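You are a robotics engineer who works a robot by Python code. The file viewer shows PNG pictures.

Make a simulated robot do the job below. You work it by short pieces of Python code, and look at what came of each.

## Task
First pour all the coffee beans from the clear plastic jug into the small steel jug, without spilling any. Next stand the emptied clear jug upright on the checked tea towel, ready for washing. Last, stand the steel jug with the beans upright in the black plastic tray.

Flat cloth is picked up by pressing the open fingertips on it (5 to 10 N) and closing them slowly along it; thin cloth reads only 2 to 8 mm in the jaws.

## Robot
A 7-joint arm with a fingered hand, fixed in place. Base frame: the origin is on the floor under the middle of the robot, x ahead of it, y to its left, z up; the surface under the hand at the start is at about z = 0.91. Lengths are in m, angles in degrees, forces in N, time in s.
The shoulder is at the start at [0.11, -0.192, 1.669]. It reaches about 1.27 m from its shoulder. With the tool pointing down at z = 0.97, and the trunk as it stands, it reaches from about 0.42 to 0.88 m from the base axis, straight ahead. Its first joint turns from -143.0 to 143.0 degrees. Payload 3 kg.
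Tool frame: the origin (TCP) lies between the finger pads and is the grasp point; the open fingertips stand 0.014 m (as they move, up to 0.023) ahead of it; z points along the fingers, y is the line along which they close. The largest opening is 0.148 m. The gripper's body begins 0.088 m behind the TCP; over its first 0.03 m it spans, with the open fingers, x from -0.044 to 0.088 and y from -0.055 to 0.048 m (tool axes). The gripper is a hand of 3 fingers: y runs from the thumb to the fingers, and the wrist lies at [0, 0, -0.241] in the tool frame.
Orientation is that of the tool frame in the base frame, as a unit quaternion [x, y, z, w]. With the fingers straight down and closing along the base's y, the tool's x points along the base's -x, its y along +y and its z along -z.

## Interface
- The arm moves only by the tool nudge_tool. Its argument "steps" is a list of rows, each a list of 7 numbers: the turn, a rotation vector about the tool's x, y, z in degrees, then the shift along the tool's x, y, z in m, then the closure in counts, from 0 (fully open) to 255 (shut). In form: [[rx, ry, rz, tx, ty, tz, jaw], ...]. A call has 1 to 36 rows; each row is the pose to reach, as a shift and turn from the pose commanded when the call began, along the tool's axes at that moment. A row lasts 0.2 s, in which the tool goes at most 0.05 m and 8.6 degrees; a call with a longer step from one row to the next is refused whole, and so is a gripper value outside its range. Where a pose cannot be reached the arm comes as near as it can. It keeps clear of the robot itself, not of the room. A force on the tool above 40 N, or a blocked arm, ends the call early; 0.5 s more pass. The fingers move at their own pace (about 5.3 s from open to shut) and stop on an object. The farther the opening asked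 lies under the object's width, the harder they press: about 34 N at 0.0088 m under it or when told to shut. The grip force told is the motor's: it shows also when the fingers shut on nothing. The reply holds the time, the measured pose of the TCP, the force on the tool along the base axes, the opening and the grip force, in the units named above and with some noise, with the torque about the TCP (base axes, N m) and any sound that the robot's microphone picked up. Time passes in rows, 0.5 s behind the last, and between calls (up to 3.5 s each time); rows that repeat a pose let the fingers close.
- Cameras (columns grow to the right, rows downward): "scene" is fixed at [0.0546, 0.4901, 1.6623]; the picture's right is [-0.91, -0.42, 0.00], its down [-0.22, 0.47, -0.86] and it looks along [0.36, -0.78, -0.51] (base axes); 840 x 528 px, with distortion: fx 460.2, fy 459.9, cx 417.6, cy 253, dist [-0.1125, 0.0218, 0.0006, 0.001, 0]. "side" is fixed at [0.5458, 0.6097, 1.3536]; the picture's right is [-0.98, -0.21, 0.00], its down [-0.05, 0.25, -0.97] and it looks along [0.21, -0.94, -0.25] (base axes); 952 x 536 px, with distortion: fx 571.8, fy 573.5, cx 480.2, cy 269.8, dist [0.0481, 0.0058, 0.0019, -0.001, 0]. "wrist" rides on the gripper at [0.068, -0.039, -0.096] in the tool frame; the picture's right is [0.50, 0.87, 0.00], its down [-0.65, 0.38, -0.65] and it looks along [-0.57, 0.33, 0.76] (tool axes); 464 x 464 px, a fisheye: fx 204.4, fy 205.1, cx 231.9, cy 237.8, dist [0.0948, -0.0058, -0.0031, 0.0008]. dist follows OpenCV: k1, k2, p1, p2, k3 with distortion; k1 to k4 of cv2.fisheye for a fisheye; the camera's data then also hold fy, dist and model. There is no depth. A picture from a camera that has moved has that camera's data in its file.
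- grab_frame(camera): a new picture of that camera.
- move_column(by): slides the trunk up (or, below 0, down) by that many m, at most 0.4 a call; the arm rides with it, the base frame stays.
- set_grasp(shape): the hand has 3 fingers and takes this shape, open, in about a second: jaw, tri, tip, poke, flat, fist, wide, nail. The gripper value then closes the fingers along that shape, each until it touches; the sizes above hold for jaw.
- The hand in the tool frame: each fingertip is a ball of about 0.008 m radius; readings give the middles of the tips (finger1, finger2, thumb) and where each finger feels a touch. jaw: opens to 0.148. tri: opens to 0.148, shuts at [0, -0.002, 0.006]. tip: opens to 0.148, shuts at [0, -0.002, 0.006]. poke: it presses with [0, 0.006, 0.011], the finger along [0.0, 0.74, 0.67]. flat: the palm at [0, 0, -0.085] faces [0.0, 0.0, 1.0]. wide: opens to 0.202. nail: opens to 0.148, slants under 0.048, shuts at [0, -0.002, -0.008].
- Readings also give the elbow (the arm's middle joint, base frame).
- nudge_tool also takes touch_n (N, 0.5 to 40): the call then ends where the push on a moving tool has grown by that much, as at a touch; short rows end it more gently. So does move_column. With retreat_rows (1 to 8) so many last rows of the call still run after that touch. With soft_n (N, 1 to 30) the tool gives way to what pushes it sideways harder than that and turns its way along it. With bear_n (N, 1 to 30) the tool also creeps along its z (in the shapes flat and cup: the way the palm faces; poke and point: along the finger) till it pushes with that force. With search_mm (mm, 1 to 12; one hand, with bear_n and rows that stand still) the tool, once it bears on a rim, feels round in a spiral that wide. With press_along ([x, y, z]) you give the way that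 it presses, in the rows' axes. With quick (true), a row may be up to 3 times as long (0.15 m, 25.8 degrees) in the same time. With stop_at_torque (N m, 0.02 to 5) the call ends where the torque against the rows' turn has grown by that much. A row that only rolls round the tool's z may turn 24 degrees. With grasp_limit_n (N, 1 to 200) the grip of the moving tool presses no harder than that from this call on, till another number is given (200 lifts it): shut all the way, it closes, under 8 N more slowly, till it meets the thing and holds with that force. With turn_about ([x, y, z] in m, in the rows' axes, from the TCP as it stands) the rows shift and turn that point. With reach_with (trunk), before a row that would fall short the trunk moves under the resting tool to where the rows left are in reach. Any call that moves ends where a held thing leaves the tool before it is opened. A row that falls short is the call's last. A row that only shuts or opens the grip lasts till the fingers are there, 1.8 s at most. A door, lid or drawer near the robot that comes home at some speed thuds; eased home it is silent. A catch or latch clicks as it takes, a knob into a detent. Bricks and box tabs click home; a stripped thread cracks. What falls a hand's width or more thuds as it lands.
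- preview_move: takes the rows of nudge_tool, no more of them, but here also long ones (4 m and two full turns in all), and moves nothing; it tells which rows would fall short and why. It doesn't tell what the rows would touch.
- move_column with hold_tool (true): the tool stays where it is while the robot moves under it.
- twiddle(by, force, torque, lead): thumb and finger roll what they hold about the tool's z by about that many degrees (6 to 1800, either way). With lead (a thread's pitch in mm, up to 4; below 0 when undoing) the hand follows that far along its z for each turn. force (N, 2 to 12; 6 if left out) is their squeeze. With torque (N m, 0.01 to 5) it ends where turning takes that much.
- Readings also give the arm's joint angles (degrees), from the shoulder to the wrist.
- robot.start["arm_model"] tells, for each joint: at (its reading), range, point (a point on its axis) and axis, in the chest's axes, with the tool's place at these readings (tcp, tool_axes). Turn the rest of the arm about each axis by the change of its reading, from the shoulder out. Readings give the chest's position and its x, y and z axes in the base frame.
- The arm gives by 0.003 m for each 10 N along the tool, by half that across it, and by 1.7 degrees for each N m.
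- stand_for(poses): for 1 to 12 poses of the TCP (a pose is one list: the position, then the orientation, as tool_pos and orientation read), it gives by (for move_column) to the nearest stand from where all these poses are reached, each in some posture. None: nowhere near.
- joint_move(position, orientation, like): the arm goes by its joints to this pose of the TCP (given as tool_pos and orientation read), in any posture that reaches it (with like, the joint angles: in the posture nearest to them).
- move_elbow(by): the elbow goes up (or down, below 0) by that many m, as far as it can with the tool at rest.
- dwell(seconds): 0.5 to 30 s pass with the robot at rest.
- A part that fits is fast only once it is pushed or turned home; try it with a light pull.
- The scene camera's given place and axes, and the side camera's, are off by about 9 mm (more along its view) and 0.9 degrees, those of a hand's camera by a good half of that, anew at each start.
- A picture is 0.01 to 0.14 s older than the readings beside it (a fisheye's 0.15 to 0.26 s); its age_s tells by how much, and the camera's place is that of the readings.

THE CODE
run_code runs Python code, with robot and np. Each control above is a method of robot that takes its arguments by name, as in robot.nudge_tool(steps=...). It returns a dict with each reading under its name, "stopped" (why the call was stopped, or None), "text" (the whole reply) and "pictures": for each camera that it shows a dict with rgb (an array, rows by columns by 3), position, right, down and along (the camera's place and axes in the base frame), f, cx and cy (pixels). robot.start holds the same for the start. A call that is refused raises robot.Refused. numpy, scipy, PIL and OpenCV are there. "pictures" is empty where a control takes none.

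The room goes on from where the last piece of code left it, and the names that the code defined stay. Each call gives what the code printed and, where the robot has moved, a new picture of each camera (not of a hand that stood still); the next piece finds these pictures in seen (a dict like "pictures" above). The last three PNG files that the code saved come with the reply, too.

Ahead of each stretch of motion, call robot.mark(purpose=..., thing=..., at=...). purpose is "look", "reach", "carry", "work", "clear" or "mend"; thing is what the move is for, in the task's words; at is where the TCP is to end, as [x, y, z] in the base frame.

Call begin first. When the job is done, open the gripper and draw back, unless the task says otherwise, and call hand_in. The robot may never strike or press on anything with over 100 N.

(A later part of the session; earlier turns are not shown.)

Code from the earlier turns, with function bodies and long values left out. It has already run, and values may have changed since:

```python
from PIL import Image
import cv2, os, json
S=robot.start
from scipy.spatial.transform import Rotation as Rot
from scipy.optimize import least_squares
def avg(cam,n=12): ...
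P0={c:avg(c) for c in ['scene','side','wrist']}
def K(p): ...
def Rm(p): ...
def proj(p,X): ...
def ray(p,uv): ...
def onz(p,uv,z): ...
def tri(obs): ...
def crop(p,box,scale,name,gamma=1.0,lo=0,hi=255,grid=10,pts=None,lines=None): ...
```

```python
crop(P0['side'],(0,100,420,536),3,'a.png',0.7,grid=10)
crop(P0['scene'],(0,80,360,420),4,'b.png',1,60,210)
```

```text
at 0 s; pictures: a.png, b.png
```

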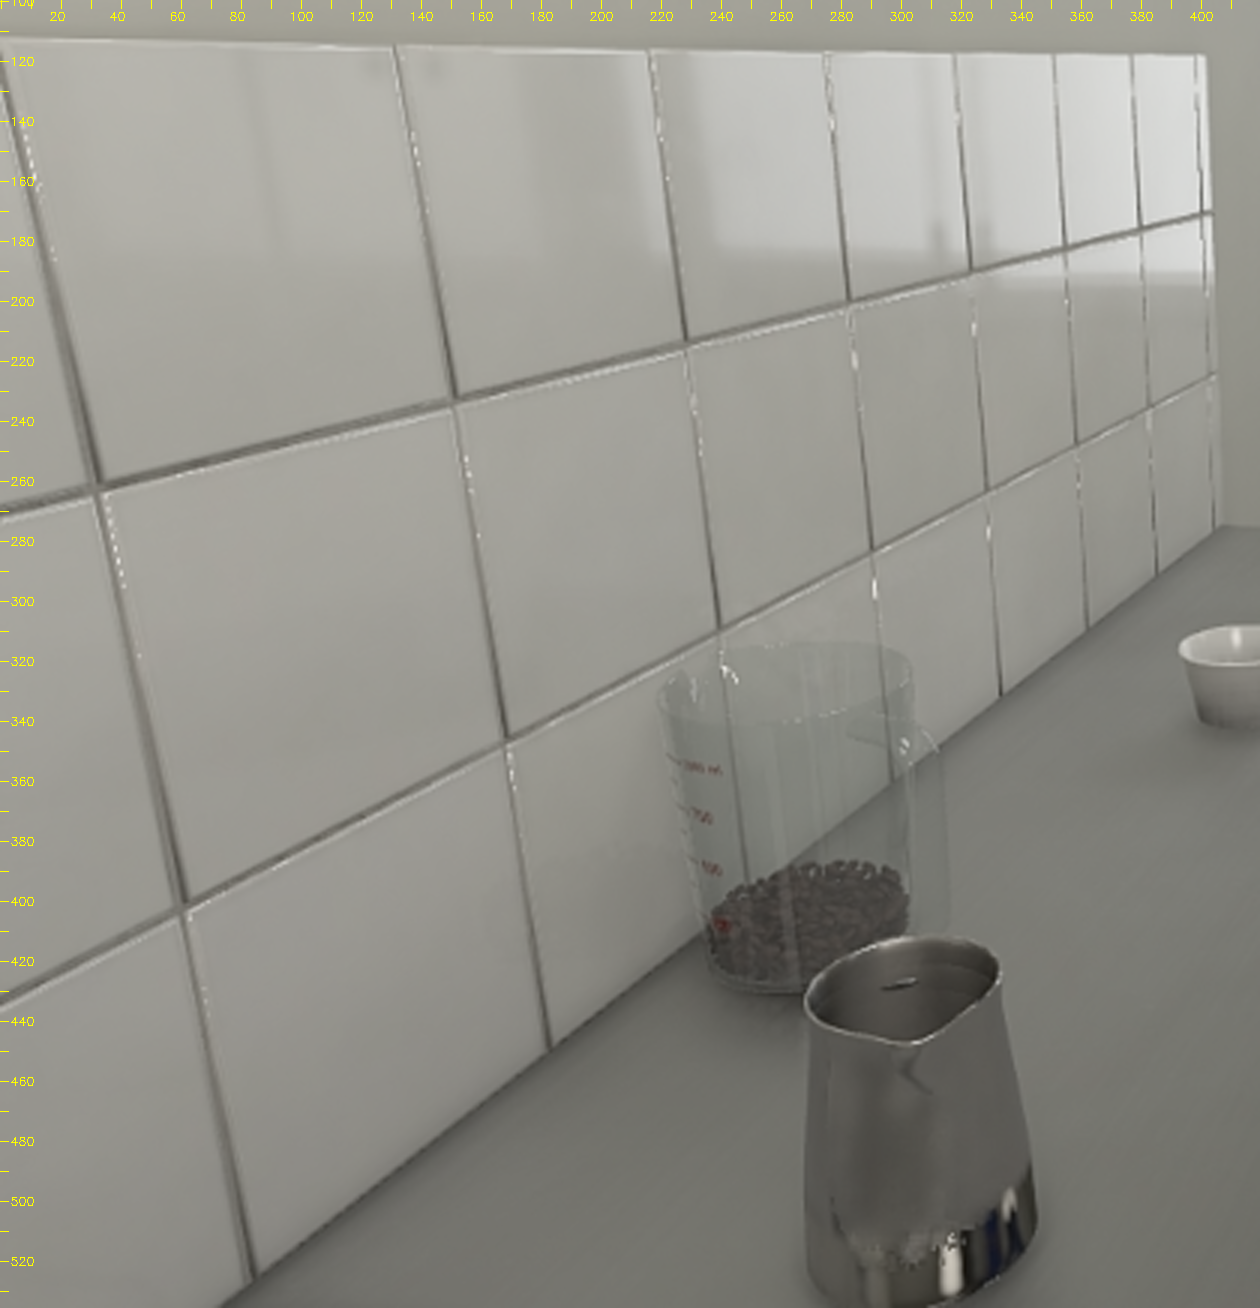

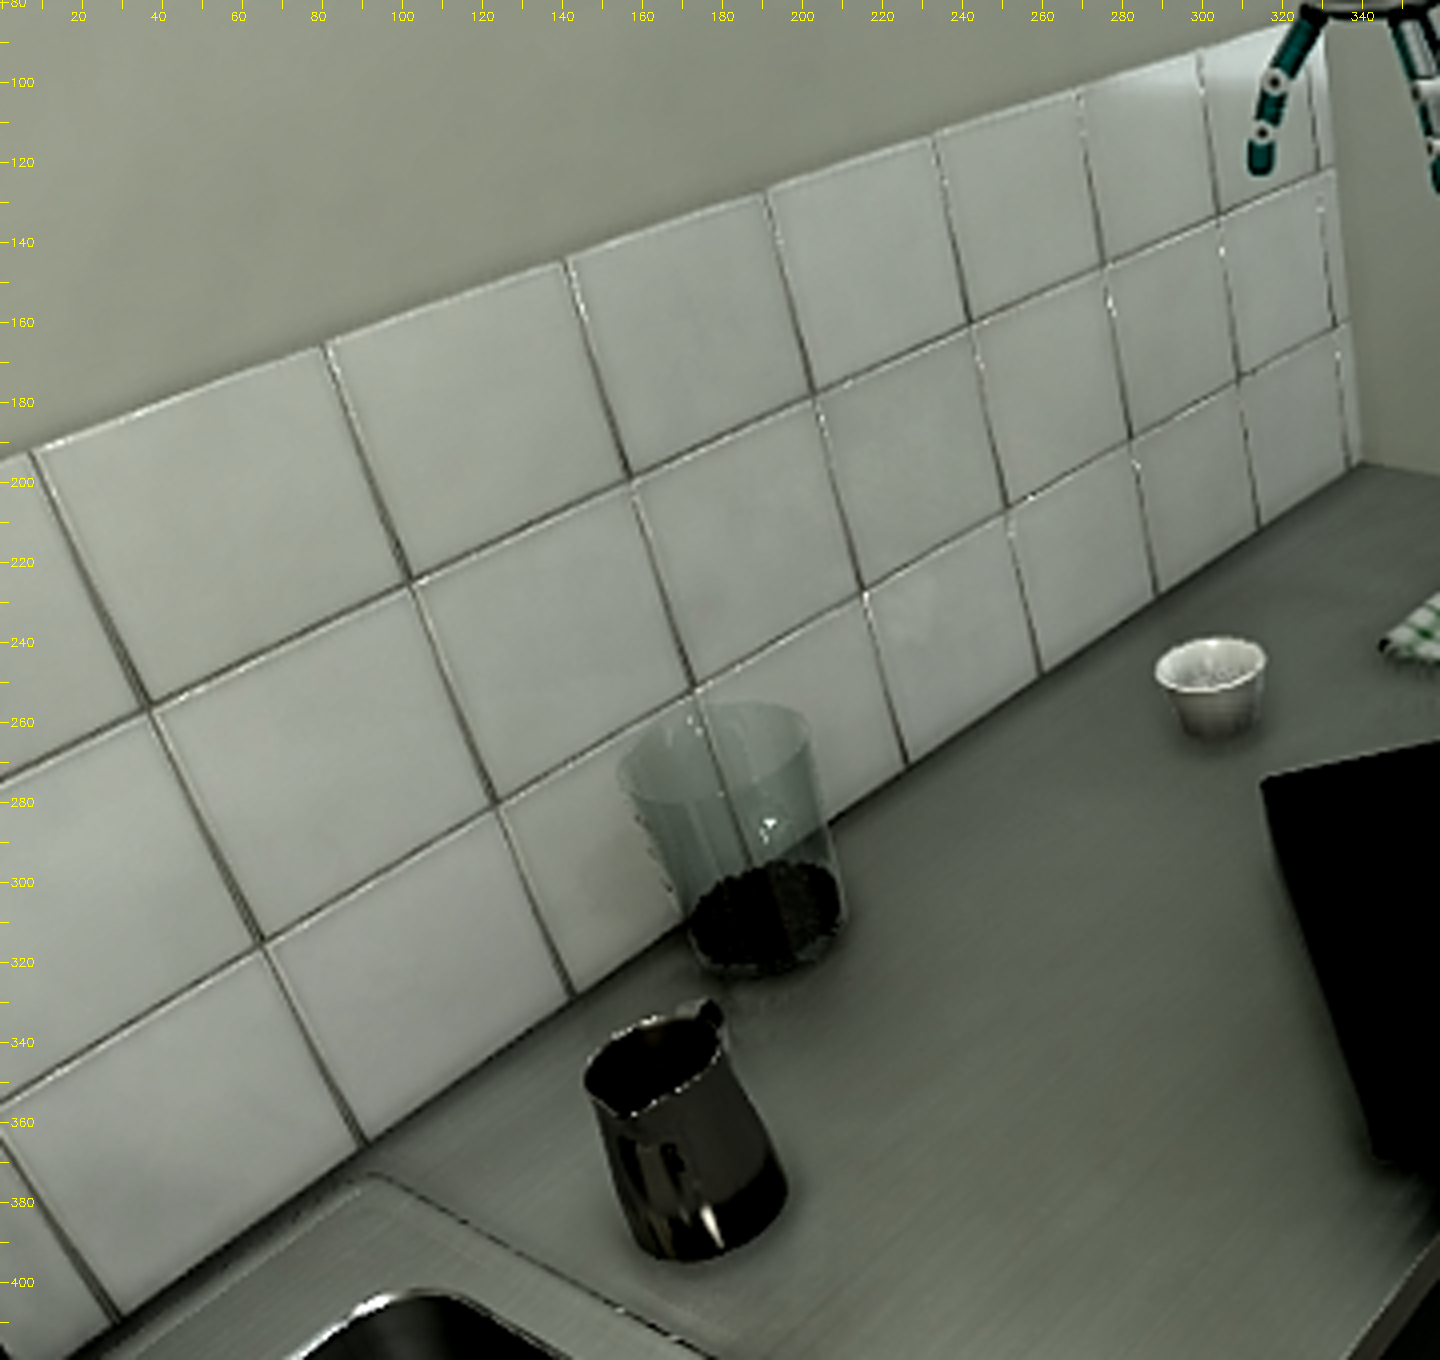

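```python
def cp(box,s): return lambda x,y:np.array([box[0]+(x+.5)/s-.5,box[1]+(y+.5)/s-.5])
a=cp((0,100),3);b=cp((0,80),4);c=cp((40,160),4)
tiles={'side':{},'scene':{},'wrist':{}}
for i,q in enumerate([(1203,214),(1141,229),(1065,247),(972,271),(849,302),(687,343),(456,400),(100,487)]):tiles['side'][(i,2)]=a(*q)
for i,q in enumerate([(1209,378),(1149,408),(1077,445),(988,491),(873,551),(720,631),(508,741),(186,908)]):tiles['side'][(i,1)]=a(*q)
for i,q in {1:(1157,574),2:(1088,629),3:(1001,697),6:(551,1051),7:(254,1280)}.items():tiles['side'][(i,0)]=a(*q)
for i,q in enumerate([(1320,171),(1219,214),(1105,264),(971,323),(815,395),(631,480),(411,583),(150,708)]):tiles['scene'][(i,2)]=b(*q)
for i,q in enumerate([(1335,328),(1239,379),(1131,439),(1007,508),(863,591),(695,688),(497,804),(264,944)]):tiles['scene'][(i,1)]=b(*q)
for i,q in {1:(1259,526),2:(1157,595),3:(1041,674),4:(908,765),6:(575,996),7:(367,1143),8:(122,1321)}.items():tiles['scene'][(i,0)]=b(*q)
for k,q in {(0,0):(270,101),(1,0):(446,177),(2,0):(619,252),(3,0):(779,320),(1,1):(378,301),(2,1):(590,383),(3,1):(780,455),(4,1):(941,511),(5,1):(1070,555),(6,1):(1172,588),(1,2):(287,488),(2,2):(550,579),(4,2):(970,686),(5,2):(1111,712)}.items():tiles['wrist'][k]=c(*q)
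a=cp((380,260),4);b=cp((270,180),5);c=cp((50,0),3)
free={'trayA':{'side':a(368,303),'scene':b(229,478),'wrist':c(746,498)},
'trayB':{'side':a(592,247),'scene':b(462,427),'wrist':c(699,328)},
'trayC':{'side':a(1113,481),'scene':b(641,754),'wrist':c(1077,288)},
'trayD':{'side':a(866,580),'scene':b(364,838),'wrist':c(1066,438)},
'ram':{'side':a(132,220),'scene':b(164,331),'wrist':c(497,554)},
'corner':{'side':a(962,104),'scene':b(1075,211)},
'towelC':{'side':a(888,260),'scene':b(842,410)},
}
def toolR(r): return Rot.from_quat(r['orientation']).as_matrix()
tips=np.array(S['tool_pos'])+np.array(S['fingertips'])@toolR(S).T
a=cp((430,0),7);b=cp((290,20),8)
known=[('side',tips[0],a(720,826)),('side',tips[1],a(193,829)),('side',tips[2],a(530,826)),('scene',tips[0],b(575,843)),('scene',tips[1],b(201,806)),
('wrist',tips[0],c(136,498)),('wrist',tips[2],c(965,492)),('wrist',tips[1],cp((40,160),4)(775,575))]
for cam,X,uv in known: print(cam,X,proj(P0[cam],X),uv)
```

```text
side [ 0.6748 -0.4759  1.3582] [[538.133  116.6637]] [532.4286 117.5714]
side [ 0.8158 -0.4748  1.358 ] [[463.357  116.8528]] [457.1429 118.    ]
side [ 0.7453 -0.5981  1.3587] [[511.0203 116.7251]] [505.2857 117.5714]
scene [ 0.6748 -0.4759  1.3582] [[355.3549 122.8799]] [361.4375 124.9375]
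scene [ 0.8158 -0.4748  1.358 ] [[309.225  117.6401]] [314.6875 120.3125]
wrist [ 0.6748 -0.4759  1.3582] [[355.663  172.7335]] [ 95.     165.6667]
wrist [ 0.7453 -0.5981  1.3587] [[106.1384 172.8613]] [371.3333 163.6667]
wrist [ 0.8158 -0.4748  1.358 ] [[232.2677 299.4684]] [233.375 303.375]
at 0 s; pictures: none, as the robot has not moved
```

```python
known=known[:5]+[('wrist',tips[2],c(140,494)),('wrist',tips[0],c(960,488)),known[7]]
cams=['scene','side','wrist']
def adj(p,d):
    q=dict(p);R=Rm(p);q['position']=p['position']+d[:3]@R
    R2=Rot.from_rotvec(d[3:]).as_matrix()@R
    q['right'],q['down'],q['along']=R2
    return q
fk=list(free)
X0=np.array([tri([(P0[c_],uv) for c_,uv in free[k].items()])[0] for k in fk])
def res(x):
    C={c_:adj(P0[c_],x[6*i:6*i+6]) for i,c_ in enumerate(cams)}
    wx,y0,z0,ty,tz,yaw,dz0=x[18:25];r=[]
    for c_ in cams:
        ks=list(tiles[c_]);X=np.array([[wx+yaw*i*ty,y0+i*ty,z0+j*tz+(dz0 if j==0 else 0)] for i,j in ks])
        r+=list(((proj(C[c_],X)-np.array([tiles[c_][k] for k in ks]))/0.5).ravel())
    Xs=x[25:].reshape(-1,3)
    for k,X in zip(fk,Xs):
        for c_,uv in free[k].items(): r+=list((proj(C[c_],X)[0]-uv)/0.9)
    for c_,X,uv in known: r+=list((proj(C[c_],X)[0]-uv)/(0.5 if c_!='wrist' else 2))
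    for i,c_ in enumerate(cams):
        s=1 if c_!='wrist' else .6
        r+=list(x[6*i:6*i+3]/(s*np.array([.005,.005,.009])))+list(x[6*i+3:6*i+6]/(s*np.radians(.7)))
    r.append(yaw/0.05);r.append(dz0/0.003)
    r.append((Xs[fk.index('corner'),2]-z0-dz0)/0.001)
    r+=list((Xs[:4,2]-Xs[:4,2].mean())/0.001)
    return np.array(r)
x0=np.r_[np.zeros(18),1.05,-0.95,0.91,.15,.15,0,0,X0.ravel()]
sol=least_squares(res,x0,x_scale=0.01)
x=sol.x;print(np.sqrt(np.mean(sol.fun**2)))
sd=np.sqrt(np.diag(np.linalg.inv(sol.jac.T@sol.jac)))
D={c_:x[6*i:6*i+6] for i,c_ in enumerate(cams)}
for c_ in cams: print(c_,D[c_][:3],np.degrees(D[c_][3:]))
print(x[18:25],sd[18:25])
for k,X in zip(fk,x[25:].reshape(-1,3)):print(k,X)
C={c_:adj(P0[c_],D[c_]) for c_ in cams}
for cam,X,uv in known: print(cam,proj(C[cam],X)-uv)
```

```text
3.870984828815803
scene [ 0.0186 -0.0264  0.0386] [0.8659 2.7771 0.4274]
side [ 0.0106 -0.0143  0.0234] [ 0.1795 -0.1223 -0.4149]
wrist [-0.0022  0.0006  0.0043] [-1.7296  1.8163 -1.7909]
[ 1.0329 -0.7716  0.9656  0.1347  0.1366  0.001   0.    ] [0.0016 0.0019 0.0019 0.0005 0.0007 0.0028 0.0006]
trayA [ 0.7566 -0.3309  0.9895]
trayB [ 0.6703 -0.436   0.9881]
trayC [ 0.4532 -0.2155  0.9921]
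trayD [ 0.5389 -0.123   0.9909]
ram [ 0.9161 -0.4796  0.9615]
corner [ 0.4888 -0.8161  0.9648]
towelC [ 0.5328 -0.5696  0.9441]
side [[-1.1735  1.3357]]
side [[-2.2387  1.4717]]
side [[-1.1843  1.0655]]
scene [[ 7.074  -2.7968]]
scene [[ 7.0739 -3.6633]]
wrist [[14.454  15.2434]]
wrist [[-2.4166  8.442 ]]
wrist [[9.7486 3.0841]]
at 0 s; pictures: none, as the robot has not moved
```

```python
for k in [(1,1),(2,1),(4,1),(5,1),(7,1),(1,0),(7,0),(7,2)]:
    X,e=tri([(P0[c_],tiles[c_][k]) for c_ in ['side','scene']]);print(k,X,e,proj(P0['wrist'],X),tiles['wrist'].get(k))
for k in fk: print(k,tri([(P0[c_],uv) for c_,uv in free[k].items()]))
```

```text
(1, 1) [ 1.1214 -0.8176  1.0407] [array([2.5, 3.8]), array([-1.7, -2.7])] [[ 71.6285 208.9777]] [134.125 234.875]
(2, 1) [ 1.1192 -0.6567  1.0421] [array([2.7, 4.1]), array([-1.8, -2.8])] [[121.8028 230.625 ]] [187.125 255.375]
(4, 1) [ 1.1154 -0.3385  1.0436] [array([3.3, 4.7]), array([-2.1, -2.9])] [[221.6398 269.7221]] [274.875 287.375]
(5, 1) [ 1.115  -0.1809  1.0435] [array([3.8, 5.1]), array([-2.3, -2.9])] [[262.481  284.4486]] [307.125 298.375]
(7, 1) [1.1092 0.1369 1.0459] [array([5.7, 6.4]), array([-2.7, -3. ])] [[323.981  304.8063]] None
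(1, 0) [ 1.1243 -0.8255  0.8825] [array([2.2, 3.7]), array([-1.5, -2.6])] [[ 96.076  182.7777]] [151.125 203.875]
(7, 0) [1.1182 0.1305 0.8831] [array([4. , 6.9]), array([-1.9, -3.2])] [[311.6594 275.3418]] None
(7, 2) [1.105  0.1402 1.2045] [array([7.2, 6.2]), array([-3.4, -2.6])] [[336.2817 340.3394]] None
trayA (array([ 0.7517, -0.3258,  0.9773]), [array([8.1, 2.6]), array([-4.1, -1.6]), array([-2. ,  0.8])])
trayB (array([ 0.6667, -0.4366,  0.9704]), [array([7.1, 2.8]), array([-2.5, -1.9]), array([-2.1,  2.1])])
trayC (array([ 0.4401, -0.2136,  0.9823]), [array([11.5, -0.5]), array([-3.6, -1.6]), array([-3.8,  1.3])])
trayD (array([ 0.5275, -0.116 ,  0.9795]), [array([12.2,  1.4]), array([-4.4, -2.2]), array([-3. ,  0.7])])
ram (array([ 0.9143, -0.4745,  0.9522]), [array([6.6, 3. ]), array([-4.1, -1.5]), array([-1.5,  0.4])])
corner (array([ 0.4847, -1.0252,  0.8807]), [array([2.1, 3.8]), array([-1.2, -3. ])])
towelC (array([ 0.5331, -0.6864,  0.8808]), [array([2.3, 4.1]), array([-1.2, -3.1])])
at 0 s; pictures: none, as the robot has not moved
```

```python
tiles['wrist']={(i+1,j):v for (i,j),v in tiles['wrist'].items()}
sol=least_squares(res,x0,x_scale=0.01)
x=sol.x;print(np.sqrt(np.mean(sol.fun**2)))
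sd=np.sqrt(np.diag(np.linalg.inv(sol.jac.T@sol.jac)))
D={c_:x[6*i:6*i+6] for i,c_ in enumerate(cams)}
for c_ in cams: print(c_,D[c_][:3],np.degrees(D[c_][3:]))
print(x[18:25],sd[18:25])
for k,X in zip(fk,x[25:].reshape(-1,3)):print(k,X)
C={c_:adj(P0[c_],D[c_]) for c_ in cams}
for cam,X,uv in known: print(cam,proj(C[cam],X)-uv)
```

```text
0.5114187593908435
scene [-0.006  -0.0001  0.0046] [-0.2744  0.546  -0.3916]
side [ 0.0056 -0.0021 -0.0029] [ 0.0504 -0.2229 -0.2463]
wrist [-0.0009  0.0006  0.0119] [ 0.3934  0.1328 -0.1992]
[ 1.0941 -0.9166  0.9131  0.1523  0.1523 -0.0028  0.0014] [0.002  0.0024 0.0021 0.0006 0.0007 0.0027 0.0006]
trayA [ 0.757  -0.3243  0.9819]
trayB [ 0.6713 -0.4314  0.98  ]
trayC [ 0.4475 -0.2099  0.9822]
trayD [ 0.5349 -0.114   0.9815]
ram [ 0.9162 -0.4694  0.9611]
corner [ 0.4809 -0.9438  0.9144]
towelC [ 0.5284 -0.631   0.9102]
side [[-0.389  -0.0196]]
side [[ 0.4098 -0.0727]]
side [[ 0.0717 -0.0524]]
scene [[-0.3383  0.2642]]
scene [[0.097  0.0574]]
wrist [[-1.0634  0.0462]]
wrist [[-0.0255  1.2074]]
wrist [[ 0.6476 -1.9366]]
at 0 s; pictures: none, as the robot has not moved
```

```python
def circ(c,r,n=200):
    t=np.linspace(0,2*np.pi,n,endpoint=False);return np.c_[c[0]+r*np.cos(t),c[1]+r*np.sin(t),np.full(n,c[2])]
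def fitcirc(obs,x0,fixz=None):
    def rs(x):
        r=[]
        for p,uvs in obs:
            q=proj(p,circ([x[0],x[1],x[2]],x[3],2000))
            for uv in uvs:
                d=np.linalg.norm(q-uv,axis=1);i=d.argmin();t=q[(i+1)%2000]-q[i-1];t/=np.linalg.norm(t);e=uv-q[i]
                r.append(e[0]*t[1]-e[1]*t[0])
        if fixz is not None:r.append((x[2]-fixz)*1e4)
        return r
    s=least_squares(rs,x0,x_scale=0.01,diff_step=1e-4);return s.x,np.round(s.fun,1)
a=cp((205,295),8);b=cp((140,245),12);c=cp((260,225),12)
rim=fitcirc([(C['side'],[a(*q) for q in [(111,305),(150,352),(250,374),(350,372),(487,360),(610,332),(720,295),(795,230),(760,178),(650,152),(540,150),(410,162),(140,258)]]),
(C['scene'],[b(*q) for q in [(168,340),(220,408),(300,428),(400,420),(484,401),(590,360),(690,298),(751,215),(700,152),(570,122),(460,131),(240,232)]]),
(C['wrist'],[c(*q) for q in [(205,690),(240,745),(330,768),(520,738),(600,680),(643,600),(300,555),(420,510),(563,520)]])],[0.98,-0.15,1.06,0.06])
print(rim)
print('handle top',tri([(C['side'],a(800,415)),(C['scene'],b(650,490)),(C['wrist'],c(716,447))]))
print('handle bottom',tri([(C['side'],a(840,925)),(C['wrist'],c(617,182))]))
print('handle root',tri([(C['side'],a(655,370)),(C['wrist'],c(600,505))]))
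print('spout L',tri([(C['side'],a(212,275)),(C['scene'],b(328,230))]),'R',tri([(C['side'],a(300,230)),(C['scene'],b(400,195))]))
crop(P0['side'],(255,400,360,536),8,'a.png',0.8,0,170)
crop(P0['scene'],(135,295,220,400),11,'b.png',0.8,0,170)
crop(P0['wrist'],(330,215,390,275),16,'c.png',1,30,220)
```

```text
(array([ 1.0312, -0.1175,  1.0561,  0.0595]), array([ 0.7, -0.3, -0.3,  0.3,  0.2,  0.4, -0. , -0.3, -0.2, -0.1, -0.1, -0.2,  0.4, -0.4, -0.7, -0.7, -0.3, -0.1,  0.2,  0.2, -0.2,  0.7,  0. ,
       -0.4, -0.1, -0.5, -0.6,  0.2,  0.2,  0.4, -0. ,  0.3,  0.3,  0.7]))
handle top (array([ 0.9452, -0.0876,  1.0418]), [array([1.2, 0.6]), array([-0.3, -0. ]), array([-0.2,  0.4])])
handle bottom (array([ 0.944 , -0.0871,  0.9416]), [array([1.9, 1.1]), array([-0.3,  0.8])])
handle root (array([ 0.9789, -0.0986,  1.0424]), [array([1.7, 1.3]), array([-0.2,  0.9])])
spout L (array([ 1.0895, -0.1255,  1.045 ]), [array([-0.2, -0. ]), array([0.2, 0.1])]) R (array([ 1.0785, -0.1379,  1.0502]), [array([-0.1,  0.1]), array([ 0.1, -0. ])])
at 0 s; pictures: a.png, b.png, c.png
```

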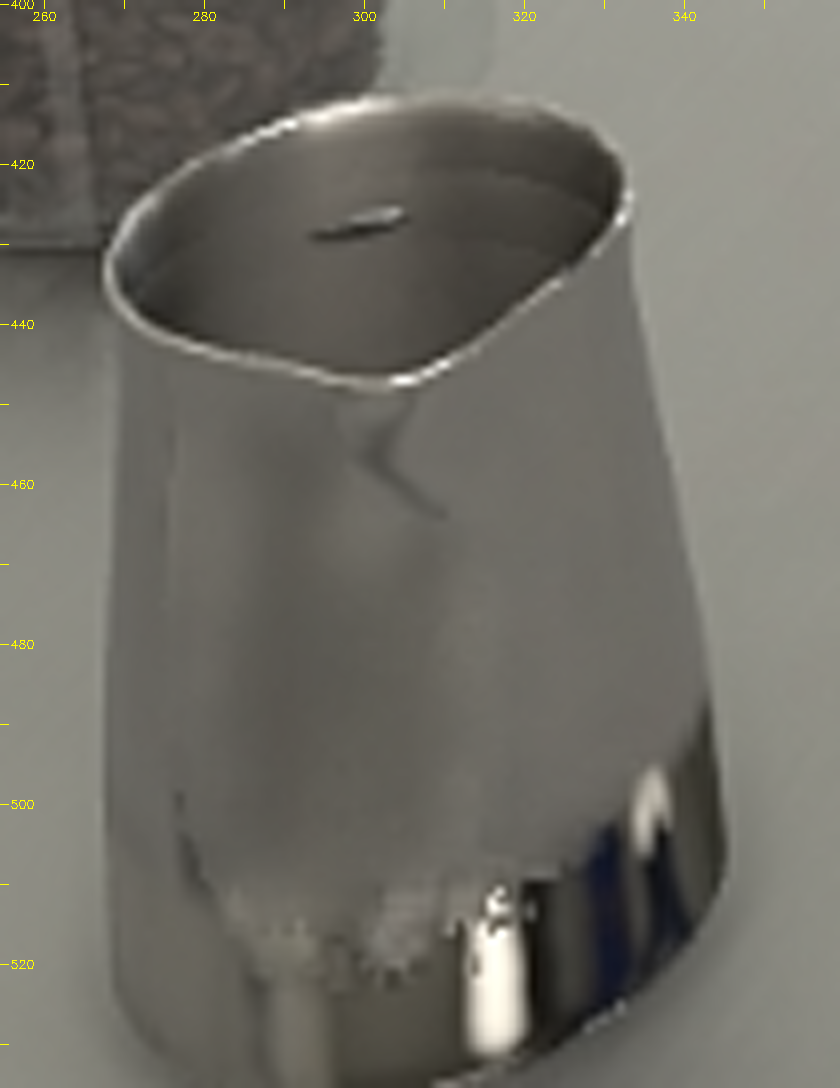

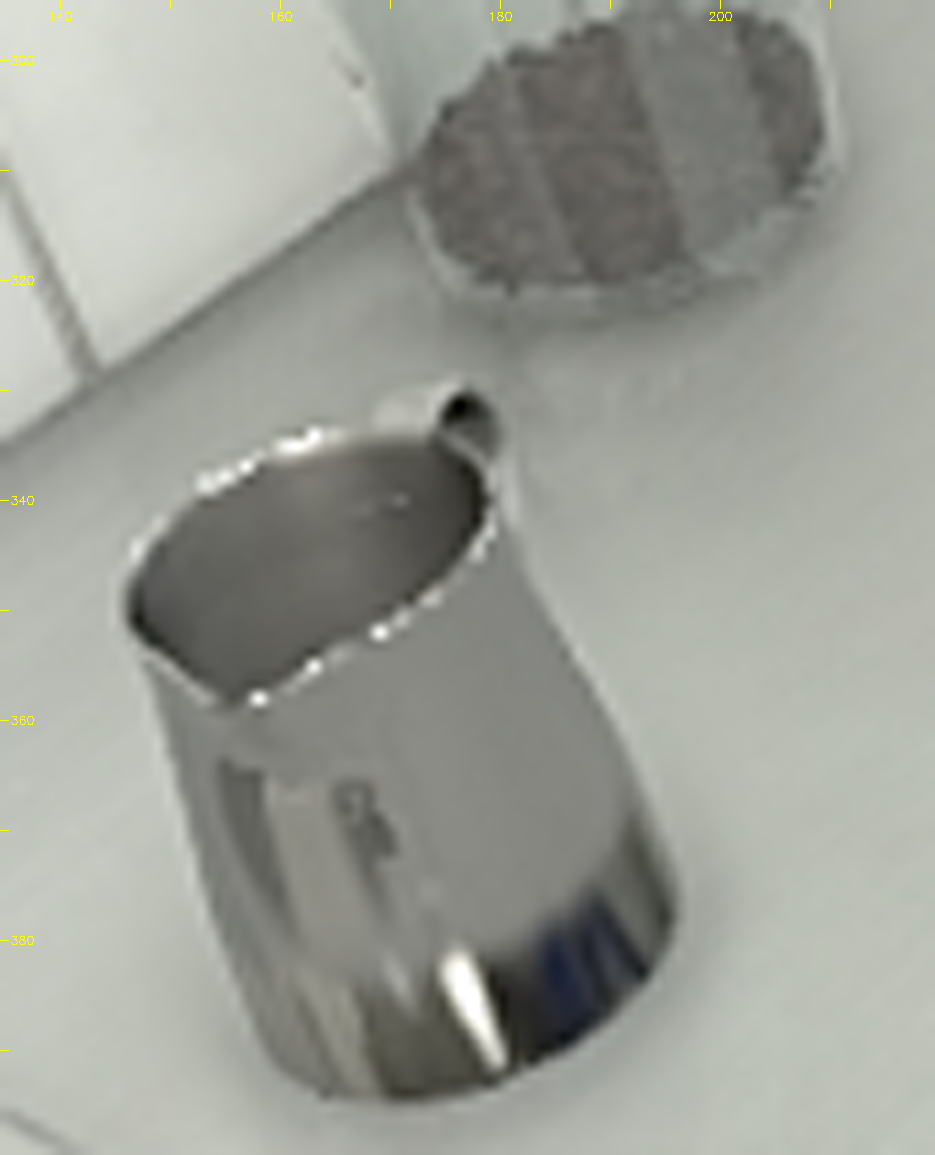

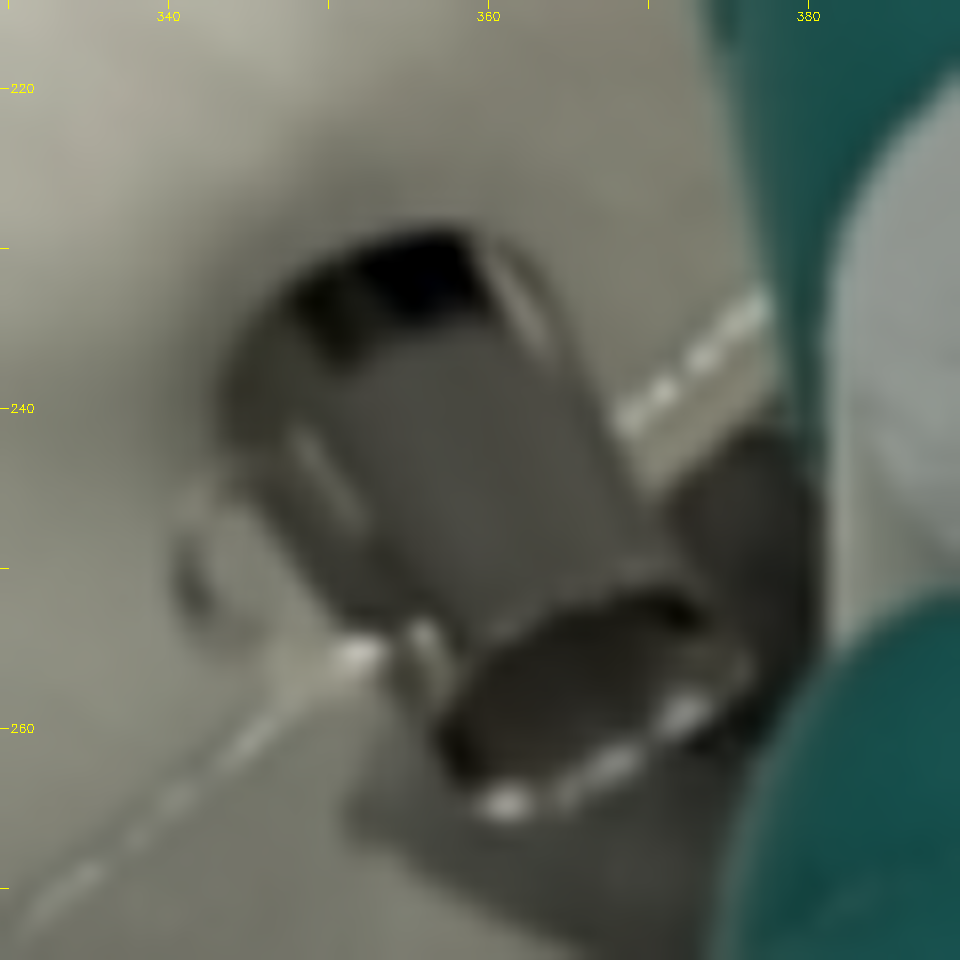

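```python
a=cp((255,400),8);b=cp((135,295),11);c=cp((330,215),16)
srim=fitcirc([(C['side'],[a(*q) for q in [(107,272),(130,222),(200,165),(320,115),(440,98),(540,108),(600,145),(628,200),(608,243),(130,322),(170,343)]]),
(C['scene'],[b(*q) for q in [(122,600),(140,548),(212,482),(300,440),(390,436),(460,452),(494,500),(478,552),(432,597),(380,631)]]),
(C['wrist'],[c(*q) for q in [(505,805),(615,765),(685,715),(500,640),(570,598),(440,720)]])],[0.9,0.08,1.02,0.035])
print(srim)
sbase=fitcirc([(C['side'],[a(*q) for q in [(112,990),(135,1045),(180,1078),(450,1084),(540,1056),(620,1012),(690,945),(725,875)]]),
(C['scene'],[b(*q) for q in [(265,1050),(310,1092),(400,1106),(500,1086),(590,1040),(655,980),(680,915)]]),
(C['wrist'],[c(*q) for q in [(220,380),(270,305),(350,252),(440,226),(520,243)]])],[0.9,0.08,0.915,0.045])
print(sbase)
print('spout',tri([(C['side'],a(392,382)),(C['scene'],b(232,705))]))
print('handle',tri([(C['wrist'],c(270,690)),(C['scene'],b(440,400))]))
cbase=fitcirc([(C['side'],[cp((190,290),5)(*q) for q in [(230,660),(270,697),(350,708)]]),(C['scene'],[b(*q) for q in [(410,215),(440,275),(510,312),(620,315),(740,283),(815,220),(846,150)]])],[1.03,-0.117,0.915,0.05],fixz=0.914)
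print(cbase)
for k,q in {'towel':[(377,305),(535,170),(942,243),(842,410)]}.items():
    for u in q: print(k,onz(C['scene'],cp((270,180),5)(*u),0.916))
for u in [(152,318),(392,408)]: print(onz(C['wrist'],cp((50,0),3)(*u),0.92))
```

```text
(array([0.8598, 0.0826, 1.0208, 0.0346]), array([-0.1,  0.2,  0.1, -0.3, -0.4, -0.4,  0.6,  0. , -0. , -0.2,  0. ,  0.1,  0.1,  0. , -0.3,  0.5,  0.2, -0.3, -0.3,  0. ,  0. ,  0. ,  0.4,
       -0. ,  0.1, -0. ,  0.3]))
(array([0.8598, 0.0824, 0.9136, 0.0431]), array([ 0.3, -0.3, -0.2,  0.7,  0.3,  0.1,  0.2,  0.3,  0.1, -0.3, -0.4, -0.5, -0.6, -0.7, -0. ,  0.1,  0. ,  0.1, -0.2, -0.7]))
spout (array([0.8369, 0.1188, 1.0205]), [array([0.1, 0.5]), array([ 0. , -0.2])])
handle (array([0.8991, 0.027 , 1.0044]), [array([ 0.1, -1.2]), array([-1.5, -1. ])])
(array([ 1.0282, -0.1152,  0.914 ,  0.0512]), array([ 0.4,  0.2,  0. , -1.7,  0.4,  0.4, -0.1, -0.9, -0.2,  0.5,  0. ]))
towel [ 0.8594 -0.6168  0.916 ]
towel [ 0.865  -0.8403  0.916 ]
towel [ 0.547  -0.8535  0.916 ]
towel [ 0.524  -0.6214  0.916 ]
[ 0.866  -0.8336  0.92  ]
[ 0.8531 -0.6058  0.92  ]
at 0 s; pictures: none, as the robot has not moved
```

```python
import time
AM=S['arm_model'];q0=np.array(AM['at']);rng=np.array(AM['range']);PT=np.array(AM['point']);AX=np.array(AM['axis'])
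chest0=np.array(S['chest position']);CA=np.array(S['chest axes']).T
def fkm(q,dz=0):
    R=np.eye(3);t=np.zeros(3);pts=[]
    for i in range(7):
        pts.append(R@PT[i]+t)
        Ri=cv2.Rodrigues(AX[i]*np.radians(q[i]-q0[i]))[0]
        t=t+R@(PT[i]-Ri@PT[i]);R=R@Ri
    p=R@np.array(AM['tcp'])+t;Rt=R@np.array(AM['tool_axes']).T
    o=chest0+[0,0,dz]
    return CA@p+o,CA@Rt,np.array(pts)@CA.T+o
print(fkm(q0))
def ikm(p,R,qi,dz=0,w=1e-4):
    def rs(q):
        pp,RR,_=fkm(q,dz)
        return np.r_[pp-p,0.3*Rot.from_matrix(RR@R.T).as_rotvec(),w*np.radians(q-qi)*np.linalg.norm(AX,axis=1)]
    s=least_squares(rs,np.clip(qi,rng[:,0]+1e-3,rng[:,1]-1e-3),bounds=(rng[:,0],rng[:,1]),max_nfev=60)
    return s.x,np.linalg.norm(s.fun[:6])
def Rh(az,tilt=0):
    a=np.radians(az);t=np.radians(tilt);h=np.array([np.cos(a),np.sin(a),0]);u=np.array([0,0,1.])
    z=np.cos(t)*h-np.sin(t)*u;x=np.sin(t)*h+np.cos(t)*u
    return np.c_[x,np.cross(z,x),z]
def pose(p,R): return list(map(float,p))+list(map(float,Rot.from_matrix(R).as_quat()))
G=np.array([0.945,-0.0876,1.0])
print('grasp',robot.stand_for(poses=[pose(G,Rh(-19))])['text'])
lip=np.array([0.056,0,0.159]);SJ=np.array([0.8598,0.0825,1.021])
for az in [-19,0,30,60,90,122]:
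    out=[]
    for tl in [0,60,90,110,125,135]:
        R=Rh(az,tl);h=Rh(az)[:,2]
        L=SJ-0.012*h+[0,0,0.01+(0.05 if tl<70 else 0)]-(0.06*h if tl==0 else 0)
        r=robot.stand_for(poses=[pose(L-R@lip,R)]);out.append(r.get('by'))
    print(az,out)
print(r)
```

```text
(array([ 0.7426, -0.5127,  1.3657]), array([[-1.    ,  0.0004,  0.0006],
       [ 0.0004,  1.    , -0.0017],
       [-0.0006, -0.0017, -1.    ]]), array([[ 0.1104, -0.1913,  1.6679],
       [ 0.1224, -0.3128,  1.4934],
       [ 0.1821, -0.4449,  1.5365],
       [ 0.4849, -0.4935,  1.6131],
       [ 0.5547, -0.4986,  1.6508],
       [ 0.7424, -0.5124,  1.6063],
       [ 0.7424, -0.5125,  1.5463]]))
grasp by: -0.2
-19 [-0.1, 0.0, 0.0, None, None, None]
0 [0.0, 0.0, 0.0, None, None, None]
30 [0.0, 0.0, 0.0, None, None, None]
60 [-0.1, 0.0, 0.0, None, None, None]
90 [-0.4, 0.0, 0.0, -0.1, None, None]
122 [None, None, -0.1, 0.0, -0.1, -0.1]
{'stopped': None, 'text': 'by: -0.1', 'by': -0.1, 'pictures': {}}
at 0 s; pictures: scene, wrist, side
```

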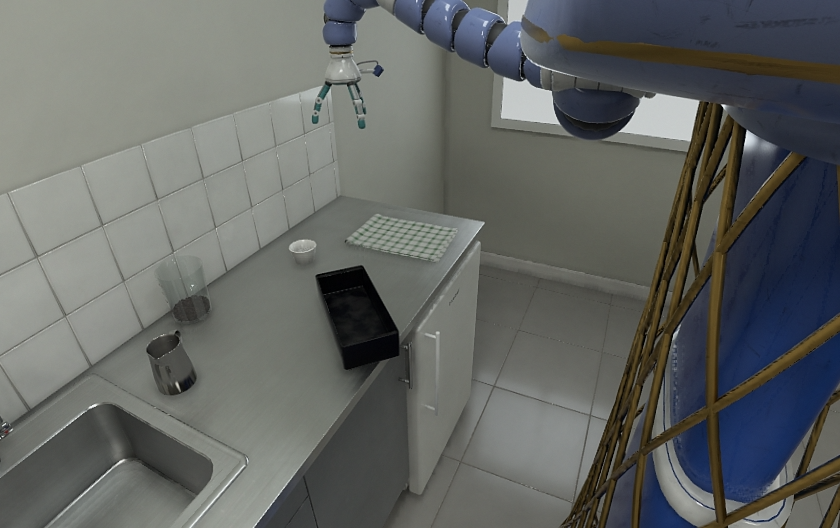

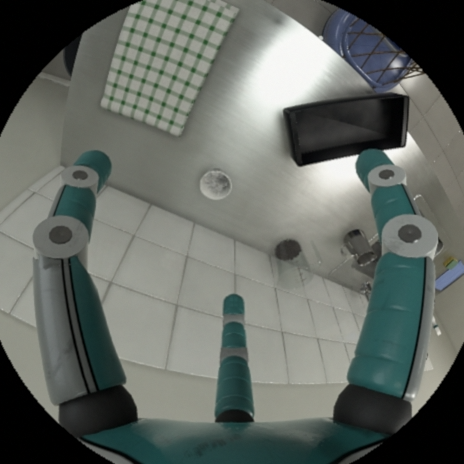

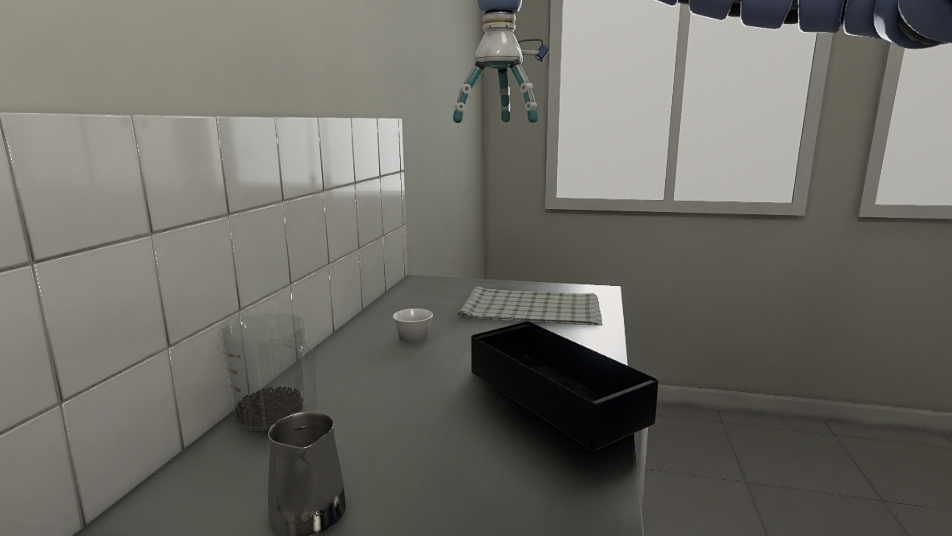

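```python
rs_=np.random.RandomState(0)
def pourpose(az,tl,back=0.012,up=0.01):
    R=Rh(az,tl);h=Rh(az)[:,2]
    L=SJ-back*h+[0,0,up+max(0,0.14*np.sin(np.radians(90-tl)))*0.6]
    return L-R@lip,R
def sols(p,R,dz,n=12):
    out=[]
    for i in range(n):
        qi=q0 if i==0 else rng[:,0]+(rng[:,1]-rng[:,0])*rs_.rand(7)
        q,e=ikm(p,R,qi,dz)
        out.append((round(e,3),np.round(q)))
    return out
for az in [100,110,120,130]:
  for dz in [-0.1,-0.2,-0.3,-0.4]:
    q=q0.copy();o=[]
    for tl in [60,80,100,115,125,135]:
        q,e=ikm(*pourpose(az,tl),q,dz);o.append(round(e,3))
    print(az,dz,o,np.round(q))
for dz in [-0.2,-0.3,-0.4]:
    print(dz)
    for s in sols(G,Rh(-19),dz,8):print(s, fkm(s[1],dz)[2][3])
```

```text
100 -0.1 [np.float64(0.0), np.float64(0.0), np.float64(0.0), np.float64(0.0), np.float64(0.011), np.float64(0.031)] [-28.  28.  -7.   4. -45. -39.  16.]
100 -0.2 [np.float64(0.0), np.float64(0.0), np.float64(0.0), np.float64(0.008), np.float64(0.023), np.float64(0.039)] [-31.  32.  -6.   2. -44. -39.  13.]
100 -0.3 [np.float64(0.004), np.float64(0.033), np.float64(0.033), np.float64(0.036), np.float64(0.046), np.float64(0.057)] [-33.  35.  -4.   1. -45. -39.   9.]
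100 -0.4 [np.float64(0.055), np.float64(0.105), np.float64(0.104), np.float64(0.089), np.float64(0.083), np.float64(0.084)] [-36.  37.  -3.   1. -49. -39.   3.]
110 -0.1 [np.float64(0.003), np.float64(0.0), np.float64(0.0), np.float64(0.0), np.float64(0.0), np.float64(0.0)] [-28.  28.  -9.   5. -48. -39.   8.]
110 -0.2 [np.float64(0.015), np.float64(0.0), np.float64(0.0), np.float64(0.0), np.float64(0.0), np.float64(0.006)] [-31.  31.  -6.   3. -46. -39.   5.]
110 -0.3 [np.float64(0.038), np.float64(0.034), np.float64(0.027), np.float64(0.018), np.float64(0.02), np.float64(0.023)] [-33.  35.  -5.   2. -46. -39.   1.]
110 -0.4 [np.float64(0.079), np.float64(0.107), np.float64(0.097), np.float64(0.072), np.float64(0.058), np.float64(0.05)] [-36.  37.  -3.   1. -50. -39.  -5.]
120 -0.1 [np.float64(0.036), np.float64(0.0), np.float64(0.0), np.float64(0.0), np.float64(0.0), np.float64(0.0)] [-17.  31. -17.  -2. -40. -33.  19.]
120 -0.2 [np.float64(0.048), np.float64(0.013), np.float64(0.0), np.float64(0.0), np.float64(0.0), np.float64(0.0)] [-16.  34. -17.  -2. -36. -36.  12.]
120 -0.3 [np.float64(0.07), np.float64(0.043), np.float64(0.022), np.float64(0.001), np.float64(0.0), np.float64(0.0)] [-31.  36.  -7.  -1. -43. -37.  -1.]
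120 -0.4 [np.float64(0.106), np.float64(0.111), np.float64(0.091), np.float64(0.057), np.float64(0.034), np.float64(0.017)] [-36.  37.  -3.   2. -50. -39. -14.]
130 -0.1 [np.float64(0.067), np.float64(0.013), np.float64(0.0), np.float64(0.0), np.float64(0.0), np.float64(0.0)] [-18.  33. -17.  -7. -38. -28.  20.]
130 -0.2 [np.float64(0.079), np.float64(0.029), np.float64(0.0), np.float64(0.0), np.float64(0.0), np.float64(0.0)] [  1.  36. -29.  -2. -29. -35.  11.]
130 -0.3 [np.float64(0.101), np.float64(0.056), np.float64(0.017), np.float64(0.0), np.float64(0.0), np.float64(0.0)] [-56.  36.  11.   1. -52. -33. -18.]
130 -0.4 [np.float64(0.134), np.float64(0.116), np.float64(0.086), np.float64(0.044), np.float64(0.013), np.float64(0.0)] [-49.  37.   5.   4. -54. -37. -28.]
-0.2
(np.float64(0.0), array([  31.,   20.,  -35.,  -16., -132.,  -34., -119.])) [ 0.5975 -0.0874  1.2112]
(np.float64(0.0), array([ 15.,   8., -13.,  17.,  90.,   5., -24.])) [ 0.4864 -0.1021  0.9259]
(np.float64(0.0), array([-54.,  12.,  34.,   4., 100.,   4.,  39.])) [ 0.4922 -0.0787  1.1116]
(np.float64(0.135), array([-113.,  -14.,   36.,   -8.,  164.,   -4.,   60.])) [ 0.3414 -0.0953  1.0815]
(np.float64(0.055), array([ 74., -10., -35.,  -8., 151., -23., 172.])) [ 0.4482 -0.1359  1.0515]
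(np.float64(0.0), array([  12.,    8.,  -26.,   12., -144.,  -13., -172.])) [0.4688 0.0317 1.0067]
(np.float64(0.0), array([ 20.,   7., -17.,  17.,  81.,   4., -22.])) [ 0.48   -0.0904  0.9353]
(np.float64(0.0), array([ -54.,   12.,   20.,    8.,  -70.,  -14., -164.])) [0.4626 0.0316 1.0128]
-0.3
(np.float64(0.017), array([  24.,   27.,  -36.,  -17., -113.,  -30., -111.])) [ 0.5856 -0.0269  1.2049]
(np.float64(0.017), array([  24.,    5.,  -36.,   10., -164.,  -13., -172.])) [0.4623 0.028  0.9741]
(np.float64(0.017), array([  24.,    5.,  -36.,   10., -164.,  -13., -172.])) [0.4623 0.028  0.9741]
(np.float64(0.697), array([-141.,  -24.,   36.,   37.,  -84.,   39., -172.])) [ 0.3387 -0.0543  1.0719]
(np.float64(0.034), array([  73.,  -17.,  -36.,   -2.,  122.,  -18., -172.])) [ 0.4292 -0.0589  1.0035]
(np.float64(0.0), array([ -65.,   17.,   29.,   -5., -128.,  -12.,  -98.])) [0.4743 0.0733 1.0374]
(np.float64(0.0), array([ 27.,  28., -24., -10.,  49.,  20.,  53.])) [ 0.6628 -0.1601  1.206 ]
(np.float64(0.017), array([  24.,    5.,  -36.,   10., -164.,  -13., -172.])) [0.4623 0.028  0.9741]
-0.4
(np.float64(0.032), array([  19.,   33.,  -36.,  -17., -100.,  -26., -112.])) [0.5547 0.019  1.1801]
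(np.float64(0.029), array([ 81., -23., -36.,  -6., 123., -18., 158.])) [ 0.4365 -0.0541  0.9608]
(np.float64(0.0), array([-35.,  14.,  27.,  14., 159.,  10., -34.])) [ 0.5381 -0.1431  0.8834]
(np.float64(0.0), array([ 24.,  10., -27.,  18., 100.,   7., -60.])) [ 0.5325 -0.0517  0.8348]
(np.float64(0.0), array([ -0.,  15., -24.,  29., -56., -20.,  78.])) [0.517  0.0873 0.8792]
(np.float64(0.115), array([-134.,  -24.,   36.,    2.,   50.,  -15., -154.])) [ 0.3537 -0.0832  0.9719]
(np.float64(0.0), array([ -3.,  15.,  -1.,  19., 138.,  13., -56.])) [ 0.5862 -0.1087  0.8063]
(np.float64(0.0), array([  9.,  13., -14.,  19., 123.,  11., -61.])) [ 0.5601 -0.0669  0.7987]
at 0 s; pictures: none, as the robot has not moved
```

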